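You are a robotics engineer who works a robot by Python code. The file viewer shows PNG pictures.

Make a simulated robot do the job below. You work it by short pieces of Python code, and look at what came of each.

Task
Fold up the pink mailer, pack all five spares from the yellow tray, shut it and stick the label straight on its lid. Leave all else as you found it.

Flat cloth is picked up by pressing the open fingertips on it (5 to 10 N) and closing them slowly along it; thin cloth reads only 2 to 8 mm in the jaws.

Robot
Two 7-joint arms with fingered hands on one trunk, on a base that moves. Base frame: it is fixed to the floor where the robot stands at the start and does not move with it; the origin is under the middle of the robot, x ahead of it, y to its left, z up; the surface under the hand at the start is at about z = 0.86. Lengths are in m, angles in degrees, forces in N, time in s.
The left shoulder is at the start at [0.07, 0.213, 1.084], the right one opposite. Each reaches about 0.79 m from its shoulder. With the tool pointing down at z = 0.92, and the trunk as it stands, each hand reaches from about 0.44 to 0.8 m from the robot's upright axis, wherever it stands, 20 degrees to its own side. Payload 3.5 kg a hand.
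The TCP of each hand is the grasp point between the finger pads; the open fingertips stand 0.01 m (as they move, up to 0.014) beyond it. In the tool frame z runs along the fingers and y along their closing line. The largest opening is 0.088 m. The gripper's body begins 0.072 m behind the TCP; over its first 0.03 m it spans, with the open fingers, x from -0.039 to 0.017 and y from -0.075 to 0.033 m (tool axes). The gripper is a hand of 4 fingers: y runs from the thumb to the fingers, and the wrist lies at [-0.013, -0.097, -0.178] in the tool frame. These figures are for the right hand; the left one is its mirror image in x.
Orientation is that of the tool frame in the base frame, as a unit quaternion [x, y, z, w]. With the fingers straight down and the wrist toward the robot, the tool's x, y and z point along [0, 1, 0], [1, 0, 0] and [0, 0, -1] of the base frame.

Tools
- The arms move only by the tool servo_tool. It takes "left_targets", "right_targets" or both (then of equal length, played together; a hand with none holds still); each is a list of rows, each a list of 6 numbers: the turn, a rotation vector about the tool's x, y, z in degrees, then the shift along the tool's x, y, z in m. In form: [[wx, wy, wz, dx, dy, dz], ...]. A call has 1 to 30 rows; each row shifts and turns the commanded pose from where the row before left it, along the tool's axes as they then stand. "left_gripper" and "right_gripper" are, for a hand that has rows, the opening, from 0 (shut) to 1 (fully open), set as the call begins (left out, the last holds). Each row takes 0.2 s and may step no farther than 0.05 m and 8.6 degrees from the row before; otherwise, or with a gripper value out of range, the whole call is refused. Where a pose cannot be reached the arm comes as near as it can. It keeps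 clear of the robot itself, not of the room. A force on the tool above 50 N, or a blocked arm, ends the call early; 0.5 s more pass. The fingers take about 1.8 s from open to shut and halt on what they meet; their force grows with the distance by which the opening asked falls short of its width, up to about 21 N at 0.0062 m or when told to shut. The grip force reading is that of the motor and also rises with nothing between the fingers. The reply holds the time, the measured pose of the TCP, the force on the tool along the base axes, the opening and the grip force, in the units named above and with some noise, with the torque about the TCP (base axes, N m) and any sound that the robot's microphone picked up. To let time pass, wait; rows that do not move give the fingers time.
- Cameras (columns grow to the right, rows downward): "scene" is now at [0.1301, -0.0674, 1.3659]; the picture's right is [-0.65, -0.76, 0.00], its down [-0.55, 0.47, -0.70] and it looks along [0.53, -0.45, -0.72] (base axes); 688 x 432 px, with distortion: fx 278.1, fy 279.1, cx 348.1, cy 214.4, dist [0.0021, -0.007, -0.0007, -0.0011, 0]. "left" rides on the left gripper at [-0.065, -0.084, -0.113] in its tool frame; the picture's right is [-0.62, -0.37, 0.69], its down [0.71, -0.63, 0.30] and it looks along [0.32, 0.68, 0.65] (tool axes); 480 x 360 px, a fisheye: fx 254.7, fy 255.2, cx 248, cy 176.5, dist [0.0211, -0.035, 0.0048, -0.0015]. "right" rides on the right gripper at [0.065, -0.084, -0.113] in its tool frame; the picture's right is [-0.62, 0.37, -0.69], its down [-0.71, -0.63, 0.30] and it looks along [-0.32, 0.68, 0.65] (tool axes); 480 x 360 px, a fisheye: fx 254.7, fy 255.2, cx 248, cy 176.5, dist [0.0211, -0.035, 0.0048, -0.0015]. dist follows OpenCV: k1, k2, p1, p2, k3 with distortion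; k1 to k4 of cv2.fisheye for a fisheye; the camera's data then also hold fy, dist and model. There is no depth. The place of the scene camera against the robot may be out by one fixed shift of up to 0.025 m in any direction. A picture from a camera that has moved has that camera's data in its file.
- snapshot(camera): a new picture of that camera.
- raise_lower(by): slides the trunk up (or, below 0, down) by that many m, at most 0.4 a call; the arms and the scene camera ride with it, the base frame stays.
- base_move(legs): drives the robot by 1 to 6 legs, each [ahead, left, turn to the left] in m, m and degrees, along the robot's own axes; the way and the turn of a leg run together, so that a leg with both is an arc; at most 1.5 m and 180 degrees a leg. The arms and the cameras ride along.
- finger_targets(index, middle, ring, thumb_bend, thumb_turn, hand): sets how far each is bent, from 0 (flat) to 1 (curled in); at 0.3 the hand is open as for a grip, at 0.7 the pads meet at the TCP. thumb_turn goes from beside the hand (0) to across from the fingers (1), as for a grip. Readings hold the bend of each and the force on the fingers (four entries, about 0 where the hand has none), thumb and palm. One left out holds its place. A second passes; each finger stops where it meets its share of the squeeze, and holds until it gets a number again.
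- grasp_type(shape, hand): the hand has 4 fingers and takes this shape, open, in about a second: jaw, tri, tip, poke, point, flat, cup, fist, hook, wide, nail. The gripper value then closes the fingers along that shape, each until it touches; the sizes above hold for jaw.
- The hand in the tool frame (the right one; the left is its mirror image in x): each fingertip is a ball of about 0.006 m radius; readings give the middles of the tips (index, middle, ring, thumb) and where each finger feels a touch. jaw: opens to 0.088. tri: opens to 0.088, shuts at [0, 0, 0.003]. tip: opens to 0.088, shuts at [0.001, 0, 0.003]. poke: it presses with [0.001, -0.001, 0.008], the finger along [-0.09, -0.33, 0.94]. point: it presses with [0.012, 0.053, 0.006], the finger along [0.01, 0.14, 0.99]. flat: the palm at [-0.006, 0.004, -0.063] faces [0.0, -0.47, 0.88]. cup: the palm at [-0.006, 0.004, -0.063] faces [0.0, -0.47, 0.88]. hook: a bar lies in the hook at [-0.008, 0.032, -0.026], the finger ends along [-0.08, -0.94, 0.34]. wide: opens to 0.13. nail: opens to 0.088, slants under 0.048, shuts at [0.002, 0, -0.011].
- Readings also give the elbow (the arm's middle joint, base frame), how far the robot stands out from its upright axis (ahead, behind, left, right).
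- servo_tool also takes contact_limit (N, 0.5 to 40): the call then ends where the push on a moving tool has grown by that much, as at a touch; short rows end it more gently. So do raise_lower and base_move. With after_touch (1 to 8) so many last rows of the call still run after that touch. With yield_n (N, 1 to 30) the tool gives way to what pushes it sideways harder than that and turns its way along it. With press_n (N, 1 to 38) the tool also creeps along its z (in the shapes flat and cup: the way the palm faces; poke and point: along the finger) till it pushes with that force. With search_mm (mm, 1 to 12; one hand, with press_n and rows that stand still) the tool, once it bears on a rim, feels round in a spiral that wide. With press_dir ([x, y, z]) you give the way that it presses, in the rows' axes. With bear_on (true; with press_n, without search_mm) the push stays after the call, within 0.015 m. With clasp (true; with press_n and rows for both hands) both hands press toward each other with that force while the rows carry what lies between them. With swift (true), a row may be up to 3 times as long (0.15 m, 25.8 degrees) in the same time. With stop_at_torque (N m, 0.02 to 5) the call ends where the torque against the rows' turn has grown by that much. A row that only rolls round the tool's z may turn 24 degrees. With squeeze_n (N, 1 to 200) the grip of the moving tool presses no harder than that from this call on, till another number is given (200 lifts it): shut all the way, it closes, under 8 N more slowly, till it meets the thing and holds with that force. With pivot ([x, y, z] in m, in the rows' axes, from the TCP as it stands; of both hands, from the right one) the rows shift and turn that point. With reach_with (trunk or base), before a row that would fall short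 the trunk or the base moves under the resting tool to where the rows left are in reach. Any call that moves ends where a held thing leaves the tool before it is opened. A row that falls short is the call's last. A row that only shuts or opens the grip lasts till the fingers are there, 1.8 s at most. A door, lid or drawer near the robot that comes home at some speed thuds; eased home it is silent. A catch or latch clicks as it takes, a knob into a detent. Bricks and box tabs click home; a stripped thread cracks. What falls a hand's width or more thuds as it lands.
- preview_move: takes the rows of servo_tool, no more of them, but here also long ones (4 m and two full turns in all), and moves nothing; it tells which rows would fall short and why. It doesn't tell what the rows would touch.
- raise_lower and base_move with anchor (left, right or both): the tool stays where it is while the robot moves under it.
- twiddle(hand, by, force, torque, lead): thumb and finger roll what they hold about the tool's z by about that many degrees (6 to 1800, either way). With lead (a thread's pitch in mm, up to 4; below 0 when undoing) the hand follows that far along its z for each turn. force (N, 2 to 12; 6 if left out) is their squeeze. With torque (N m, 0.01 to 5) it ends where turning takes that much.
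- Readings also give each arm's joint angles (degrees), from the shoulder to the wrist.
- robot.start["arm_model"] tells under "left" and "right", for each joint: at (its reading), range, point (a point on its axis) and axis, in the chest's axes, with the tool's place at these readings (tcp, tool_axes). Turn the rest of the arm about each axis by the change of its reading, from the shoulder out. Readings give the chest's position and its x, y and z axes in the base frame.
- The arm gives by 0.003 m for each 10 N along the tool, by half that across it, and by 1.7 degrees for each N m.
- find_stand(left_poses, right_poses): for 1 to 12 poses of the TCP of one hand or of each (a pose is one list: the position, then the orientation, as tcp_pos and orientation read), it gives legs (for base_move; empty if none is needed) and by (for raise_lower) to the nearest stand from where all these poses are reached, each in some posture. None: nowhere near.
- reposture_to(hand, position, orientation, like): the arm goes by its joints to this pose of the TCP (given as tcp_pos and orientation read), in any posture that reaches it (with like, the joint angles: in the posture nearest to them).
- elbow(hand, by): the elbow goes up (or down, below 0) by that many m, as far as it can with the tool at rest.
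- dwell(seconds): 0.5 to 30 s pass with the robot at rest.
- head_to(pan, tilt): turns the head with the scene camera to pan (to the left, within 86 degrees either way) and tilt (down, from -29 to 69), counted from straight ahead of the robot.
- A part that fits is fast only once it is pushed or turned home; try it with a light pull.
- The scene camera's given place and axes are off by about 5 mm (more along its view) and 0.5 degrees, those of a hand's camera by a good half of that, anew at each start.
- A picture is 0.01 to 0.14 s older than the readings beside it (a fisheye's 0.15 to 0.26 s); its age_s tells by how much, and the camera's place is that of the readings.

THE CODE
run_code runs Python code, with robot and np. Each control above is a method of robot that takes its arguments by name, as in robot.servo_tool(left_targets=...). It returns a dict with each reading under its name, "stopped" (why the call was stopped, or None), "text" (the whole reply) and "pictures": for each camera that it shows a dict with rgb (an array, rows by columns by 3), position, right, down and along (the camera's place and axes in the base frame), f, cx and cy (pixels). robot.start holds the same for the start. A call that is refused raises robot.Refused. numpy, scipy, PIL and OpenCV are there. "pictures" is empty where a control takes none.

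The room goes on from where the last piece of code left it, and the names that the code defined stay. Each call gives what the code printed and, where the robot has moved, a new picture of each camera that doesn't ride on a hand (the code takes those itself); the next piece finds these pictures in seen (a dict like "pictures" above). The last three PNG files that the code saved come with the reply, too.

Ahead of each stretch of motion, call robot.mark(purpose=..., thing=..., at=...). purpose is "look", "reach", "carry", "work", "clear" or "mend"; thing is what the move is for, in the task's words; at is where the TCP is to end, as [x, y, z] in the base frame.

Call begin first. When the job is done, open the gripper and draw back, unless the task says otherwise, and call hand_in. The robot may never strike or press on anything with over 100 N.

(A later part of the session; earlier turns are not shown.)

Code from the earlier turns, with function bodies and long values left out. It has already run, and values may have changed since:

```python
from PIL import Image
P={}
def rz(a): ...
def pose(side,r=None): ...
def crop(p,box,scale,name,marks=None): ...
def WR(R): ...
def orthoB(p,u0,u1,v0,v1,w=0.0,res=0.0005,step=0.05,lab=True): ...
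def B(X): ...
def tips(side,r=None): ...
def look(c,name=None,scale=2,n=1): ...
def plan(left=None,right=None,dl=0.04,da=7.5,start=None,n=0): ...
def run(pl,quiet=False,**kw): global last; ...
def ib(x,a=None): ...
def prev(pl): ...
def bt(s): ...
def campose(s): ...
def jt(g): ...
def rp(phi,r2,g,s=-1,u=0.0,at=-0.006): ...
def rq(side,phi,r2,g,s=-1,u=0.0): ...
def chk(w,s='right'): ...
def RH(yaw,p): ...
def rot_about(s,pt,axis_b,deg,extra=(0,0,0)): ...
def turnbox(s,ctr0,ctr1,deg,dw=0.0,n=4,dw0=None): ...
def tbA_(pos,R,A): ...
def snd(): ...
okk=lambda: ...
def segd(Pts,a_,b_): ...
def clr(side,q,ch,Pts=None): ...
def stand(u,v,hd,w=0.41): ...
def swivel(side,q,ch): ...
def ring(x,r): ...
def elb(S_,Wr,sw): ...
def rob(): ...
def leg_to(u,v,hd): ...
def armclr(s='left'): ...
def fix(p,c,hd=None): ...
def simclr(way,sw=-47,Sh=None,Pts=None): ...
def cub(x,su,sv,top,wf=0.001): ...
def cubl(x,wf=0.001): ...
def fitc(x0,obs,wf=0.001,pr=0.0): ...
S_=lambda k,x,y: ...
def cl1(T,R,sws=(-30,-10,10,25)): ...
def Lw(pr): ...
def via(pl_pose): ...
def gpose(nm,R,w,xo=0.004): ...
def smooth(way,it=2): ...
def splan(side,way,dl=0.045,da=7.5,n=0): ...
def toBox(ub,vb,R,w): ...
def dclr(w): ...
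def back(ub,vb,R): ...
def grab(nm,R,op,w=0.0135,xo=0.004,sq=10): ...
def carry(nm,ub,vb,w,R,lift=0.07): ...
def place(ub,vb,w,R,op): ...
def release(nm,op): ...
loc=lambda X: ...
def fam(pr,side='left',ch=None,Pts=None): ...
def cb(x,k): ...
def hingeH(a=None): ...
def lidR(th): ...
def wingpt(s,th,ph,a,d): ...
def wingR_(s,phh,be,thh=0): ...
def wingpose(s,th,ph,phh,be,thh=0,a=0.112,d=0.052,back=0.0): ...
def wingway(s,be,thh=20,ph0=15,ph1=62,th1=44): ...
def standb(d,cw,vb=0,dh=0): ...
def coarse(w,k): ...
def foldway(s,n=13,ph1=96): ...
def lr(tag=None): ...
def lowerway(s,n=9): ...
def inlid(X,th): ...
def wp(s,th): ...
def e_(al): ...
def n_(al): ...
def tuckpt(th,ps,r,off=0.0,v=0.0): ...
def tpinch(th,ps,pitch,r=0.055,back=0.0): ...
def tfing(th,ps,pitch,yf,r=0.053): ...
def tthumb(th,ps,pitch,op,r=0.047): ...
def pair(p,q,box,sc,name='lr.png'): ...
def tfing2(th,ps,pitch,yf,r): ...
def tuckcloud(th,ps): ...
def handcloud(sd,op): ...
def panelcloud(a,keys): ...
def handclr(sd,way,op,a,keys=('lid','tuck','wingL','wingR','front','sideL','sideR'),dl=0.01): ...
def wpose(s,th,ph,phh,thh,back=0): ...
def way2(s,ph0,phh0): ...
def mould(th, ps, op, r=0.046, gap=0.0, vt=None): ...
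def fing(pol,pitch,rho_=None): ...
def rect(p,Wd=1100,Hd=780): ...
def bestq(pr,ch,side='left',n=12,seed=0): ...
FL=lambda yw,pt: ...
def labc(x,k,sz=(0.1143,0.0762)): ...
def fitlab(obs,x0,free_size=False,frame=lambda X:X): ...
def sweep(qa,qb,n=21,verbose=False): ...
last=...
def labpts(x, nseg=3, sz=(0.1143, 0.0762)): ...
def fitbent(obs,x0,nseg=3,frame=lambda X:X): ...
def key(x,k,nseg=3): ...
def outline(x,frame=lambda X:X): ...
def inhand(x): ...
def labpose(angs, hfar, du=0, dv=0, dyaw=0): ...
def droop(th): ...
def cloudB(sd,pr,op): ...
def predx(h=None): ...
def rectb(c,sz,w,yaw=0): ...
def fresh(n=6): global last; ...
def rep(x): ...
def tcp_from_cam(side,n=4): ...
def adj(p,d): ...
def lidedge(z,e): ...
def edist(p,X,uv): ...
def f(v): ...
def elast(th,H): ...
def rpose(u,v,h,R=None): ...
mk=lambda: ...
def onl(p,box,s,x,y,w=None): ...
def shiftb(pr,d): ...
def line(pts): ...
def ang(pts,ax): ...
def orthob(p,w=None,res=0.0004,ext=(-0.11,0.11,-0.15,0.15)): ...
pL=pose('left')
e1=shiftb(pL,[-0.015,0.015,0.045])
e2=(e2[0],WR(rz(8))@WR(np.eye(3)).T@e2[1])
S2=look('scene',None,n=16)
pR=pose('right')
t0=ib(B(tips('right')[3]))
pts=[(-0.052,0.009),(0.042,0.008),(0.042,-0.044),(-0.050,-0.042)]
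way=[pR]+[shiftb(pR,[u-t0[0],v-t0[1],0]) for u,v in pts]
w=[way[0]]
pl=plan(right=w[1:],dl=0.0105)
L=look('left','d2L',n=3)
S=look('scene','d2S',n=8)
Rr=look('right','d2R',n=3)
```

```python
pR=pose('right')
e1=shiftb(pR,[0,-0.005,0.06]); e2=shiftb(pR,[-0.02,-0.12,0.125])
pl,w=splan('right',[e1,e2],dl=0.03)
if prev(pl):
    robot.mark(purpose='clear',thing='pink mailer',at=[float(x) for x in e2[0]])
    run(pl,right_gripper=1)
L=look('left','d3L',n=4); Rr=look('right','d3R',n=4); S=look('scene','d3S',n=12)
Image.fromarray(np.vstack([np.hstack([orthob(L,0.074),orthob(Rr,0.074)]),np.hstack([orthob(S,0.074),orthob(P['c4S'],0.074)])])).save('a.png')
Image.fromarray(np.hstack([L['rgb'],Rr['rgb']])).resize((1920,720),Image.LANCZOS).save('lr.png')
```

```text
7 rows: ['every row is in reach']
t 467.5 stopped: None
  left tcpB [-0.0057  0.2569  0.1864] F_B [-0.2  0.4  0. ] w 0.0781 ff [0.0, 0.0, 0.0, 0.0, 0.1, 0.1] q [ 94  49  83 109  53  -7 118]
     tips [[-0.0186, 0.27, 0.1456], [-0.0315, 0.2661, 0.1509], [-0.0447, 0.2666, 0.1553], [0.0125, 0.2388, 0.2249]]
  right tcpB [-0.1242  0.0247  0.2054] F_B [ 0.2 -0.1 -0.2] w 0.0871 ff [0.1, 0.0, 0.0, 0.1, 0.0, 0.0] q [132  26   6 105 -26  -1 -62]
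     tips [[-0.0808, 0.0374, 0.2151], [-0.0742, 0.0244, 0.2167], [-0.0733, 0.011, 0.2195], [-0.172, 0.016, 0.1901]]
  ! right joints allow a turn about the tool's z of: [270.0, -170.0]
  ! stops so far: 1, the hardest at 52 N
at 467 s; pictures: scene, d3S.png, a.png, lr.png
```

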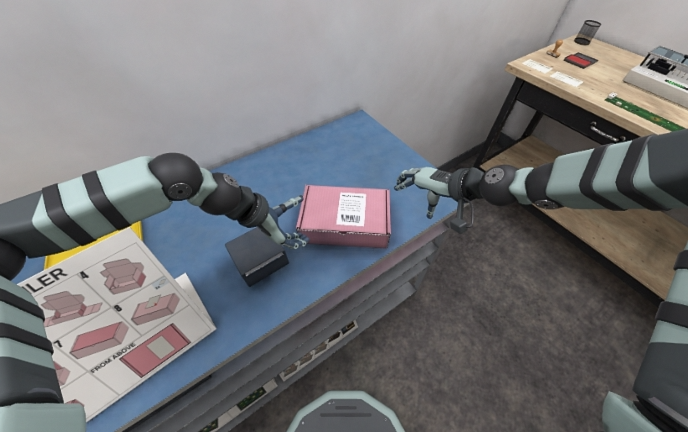

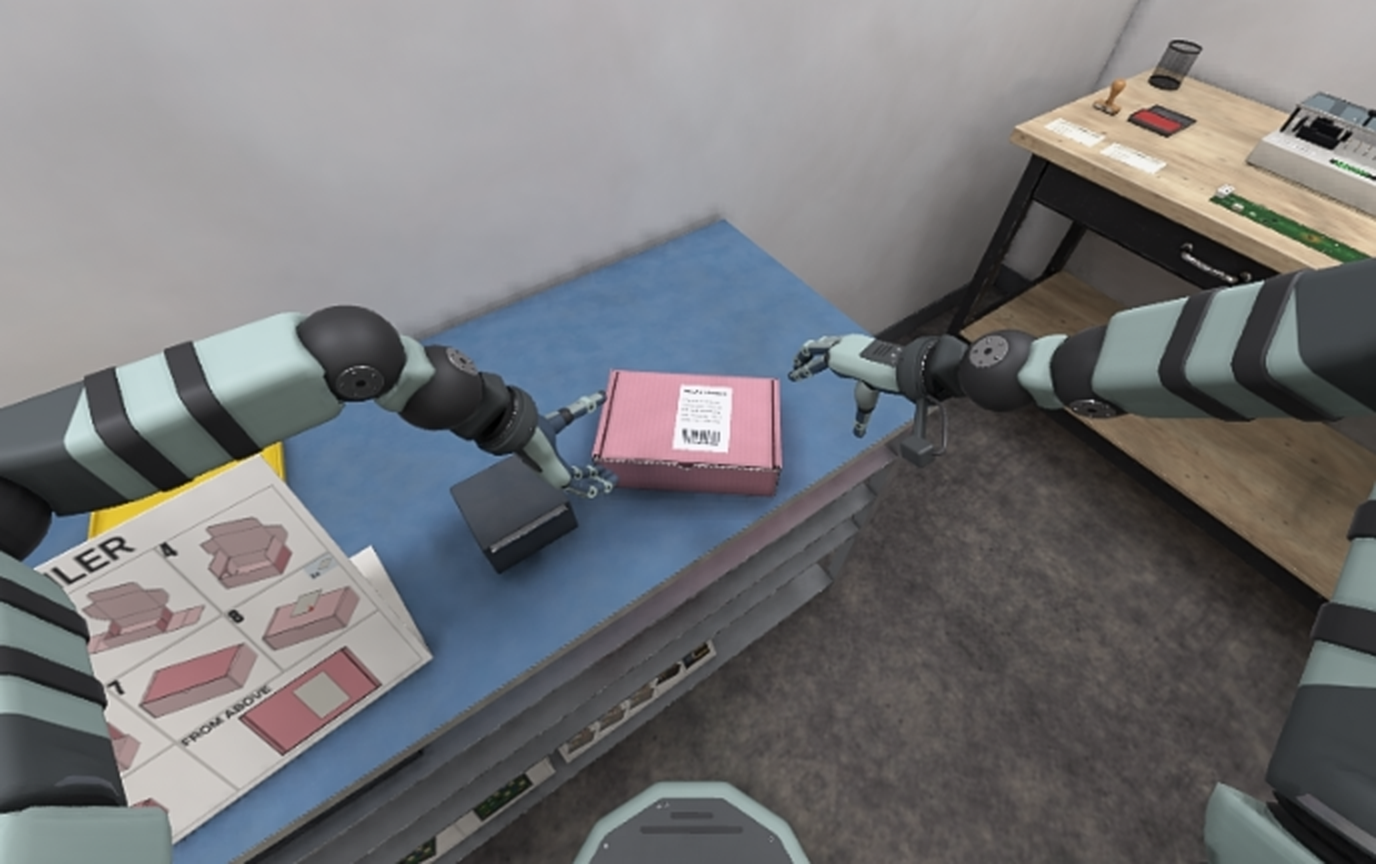

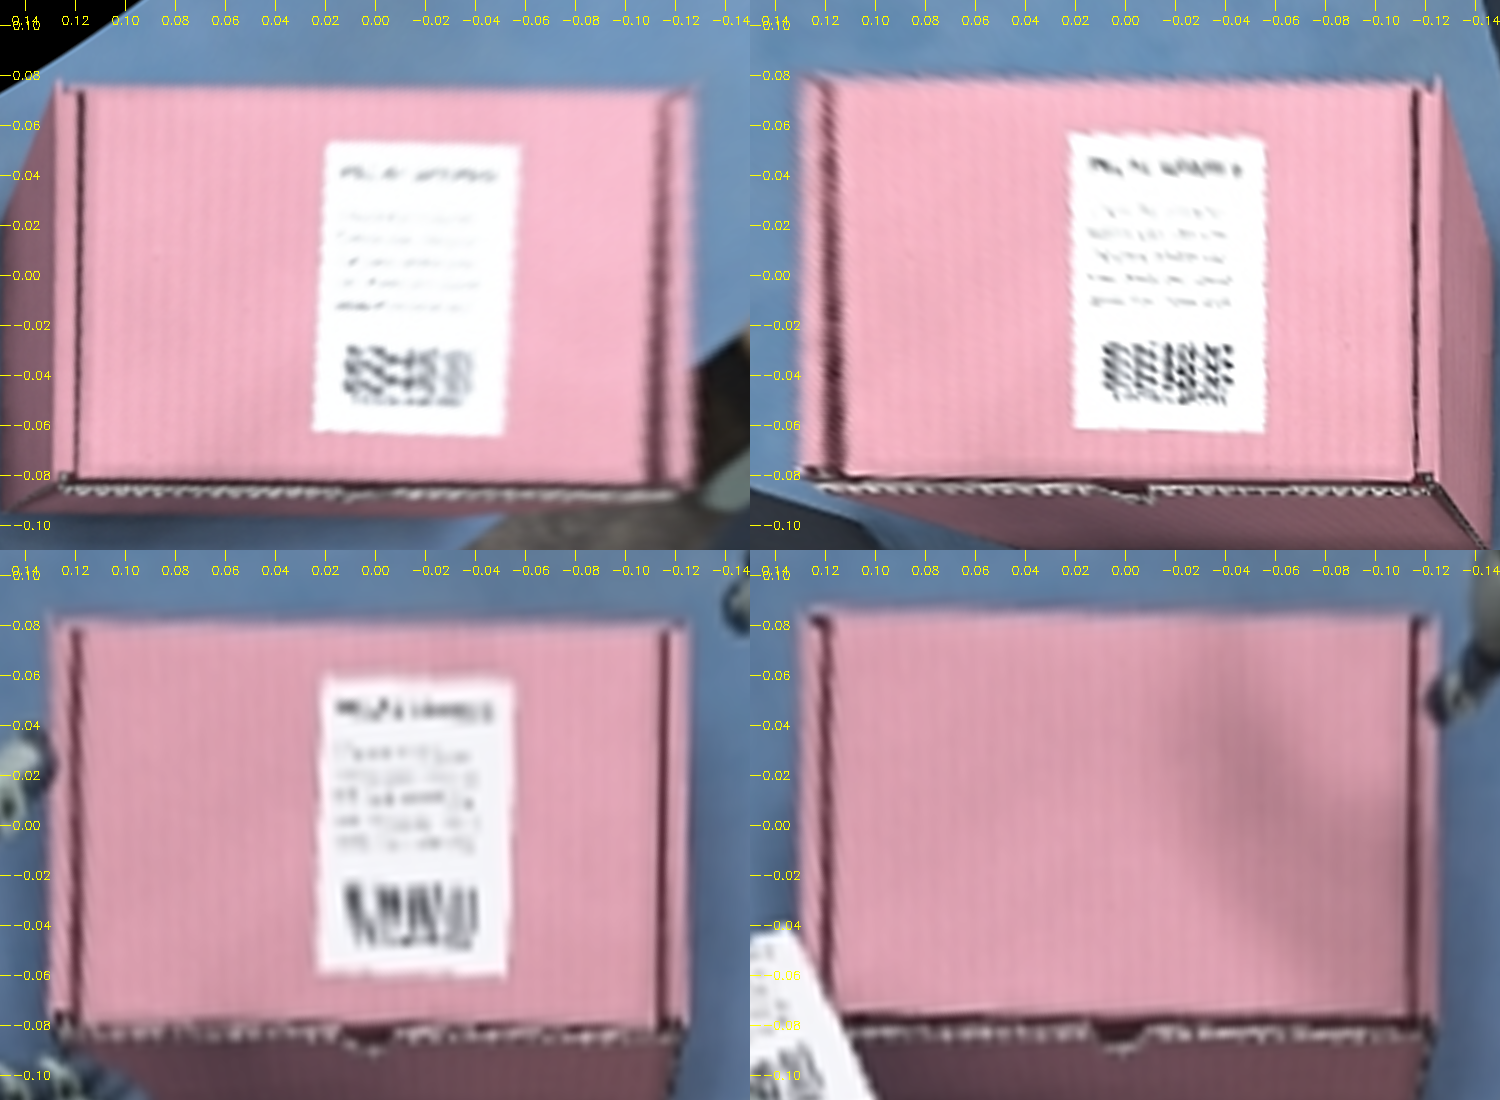

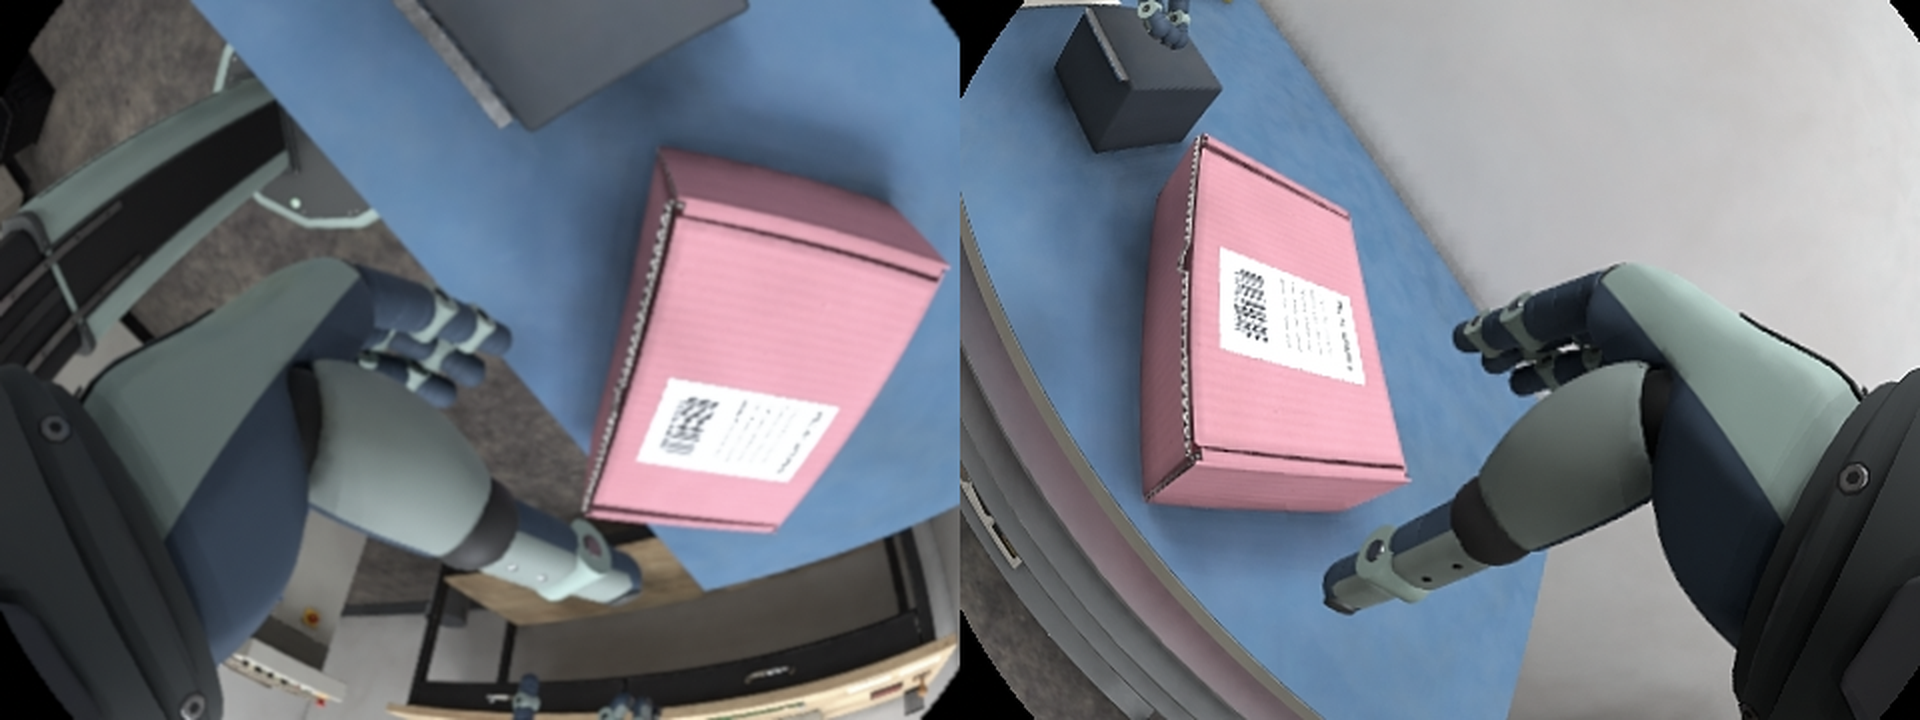

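```python
last=robot.dwell(seconds=3)
R2=look('right','d4R',n=4); S=look('scene','d4S',n=10)
d=np.abs(R2['rgb'].astype(float)/R2['rgb'].mean()-Rr['rgb'].astype(float)/Rr['rgb'].mean()).mean(2); print('change in right view',d[60:260,80:230].mean().round(3))
crop(R2,(70,50,250,270),5,'c.png')
s0=P['scene'] if 'scene' in P else None
a=orthoB(S,-0.2,0.45,-0.25,0.95,w=0.074,res=0.001); b=orthoB(s0,-0.2,0.45,-0.25,0.95,w=0.074,res=0.001)
Image.fromarray(np.vstack([a,b])).save('a.png')
```

```text
change in right view 0.025
at 470 s; pictures: scene, d4S.png, c.png, a.png
```

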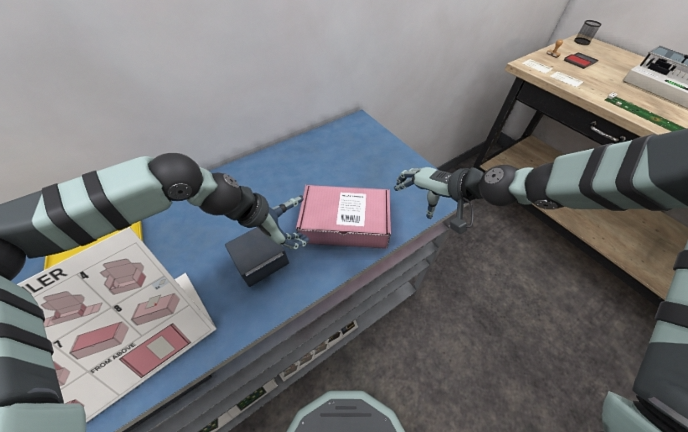

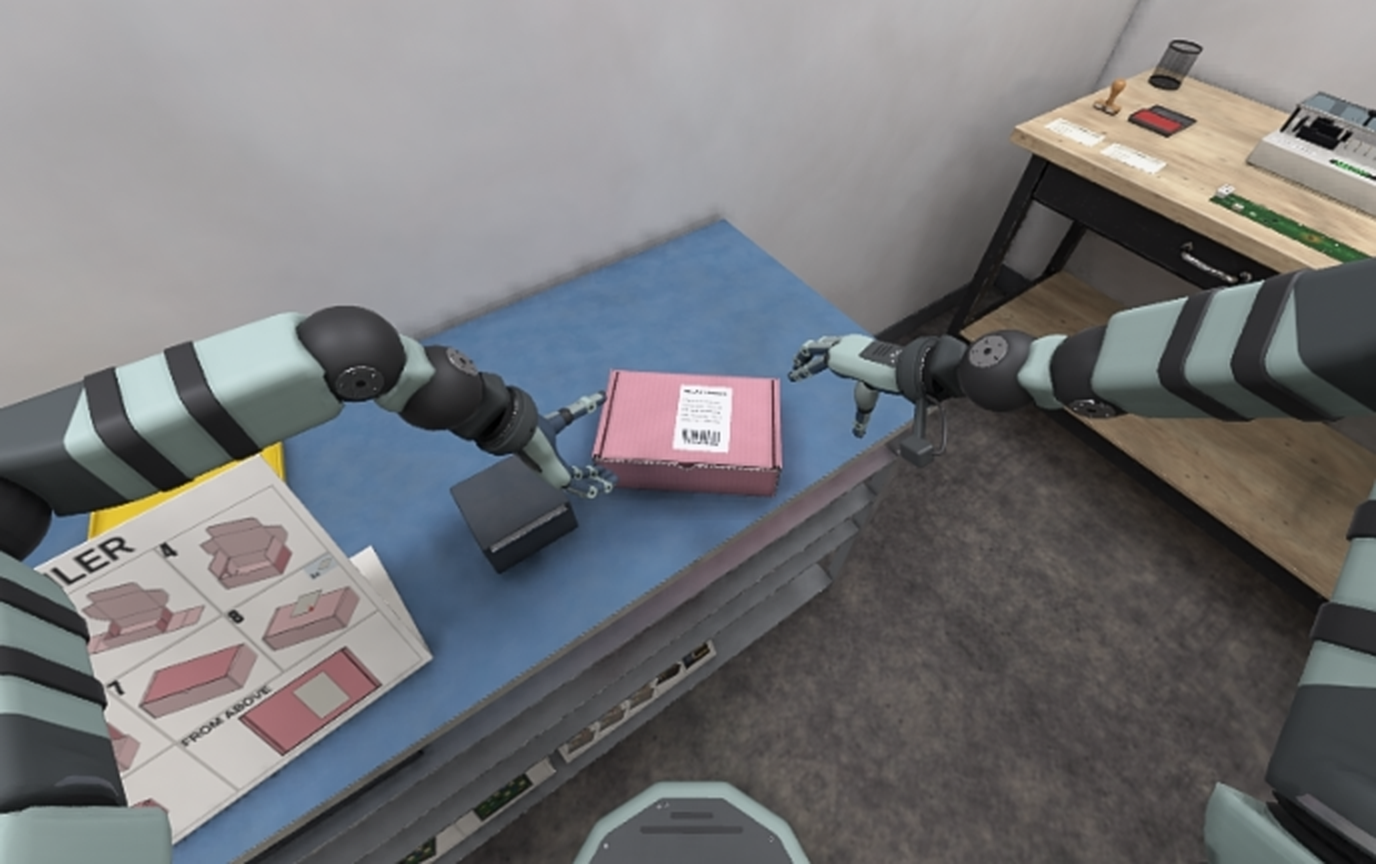

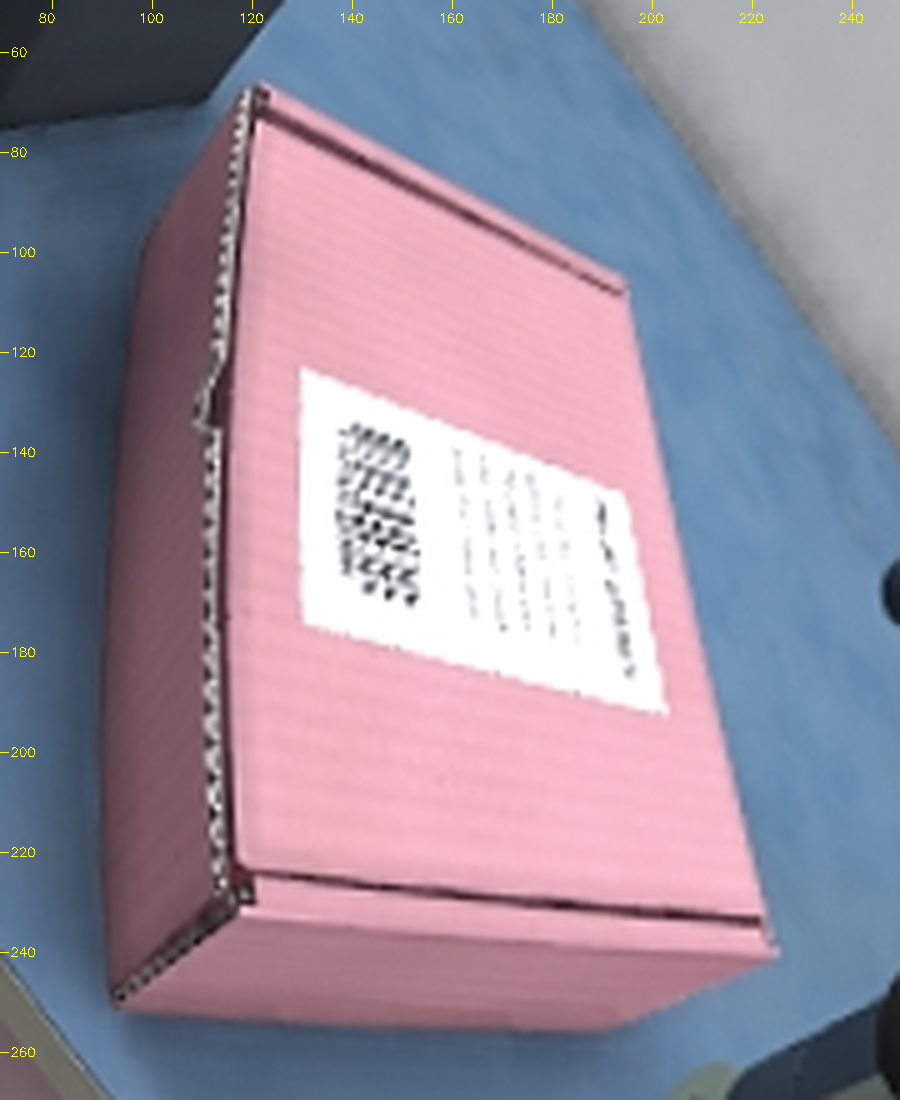

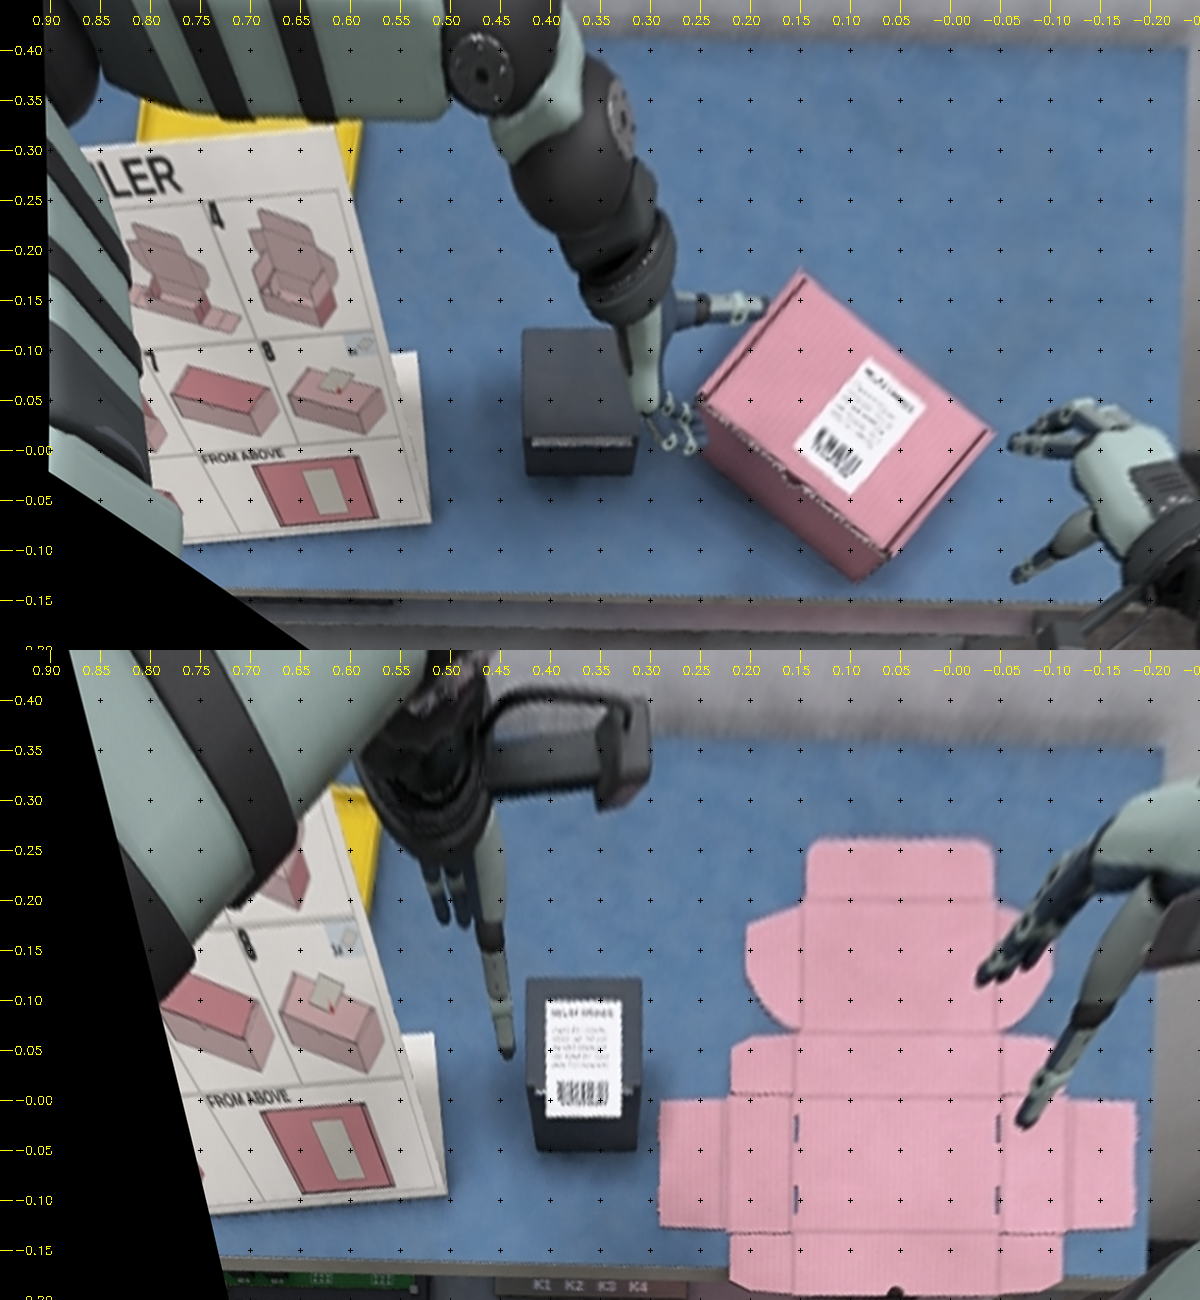

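Request:
hand_in()

```text
Handed in.
```

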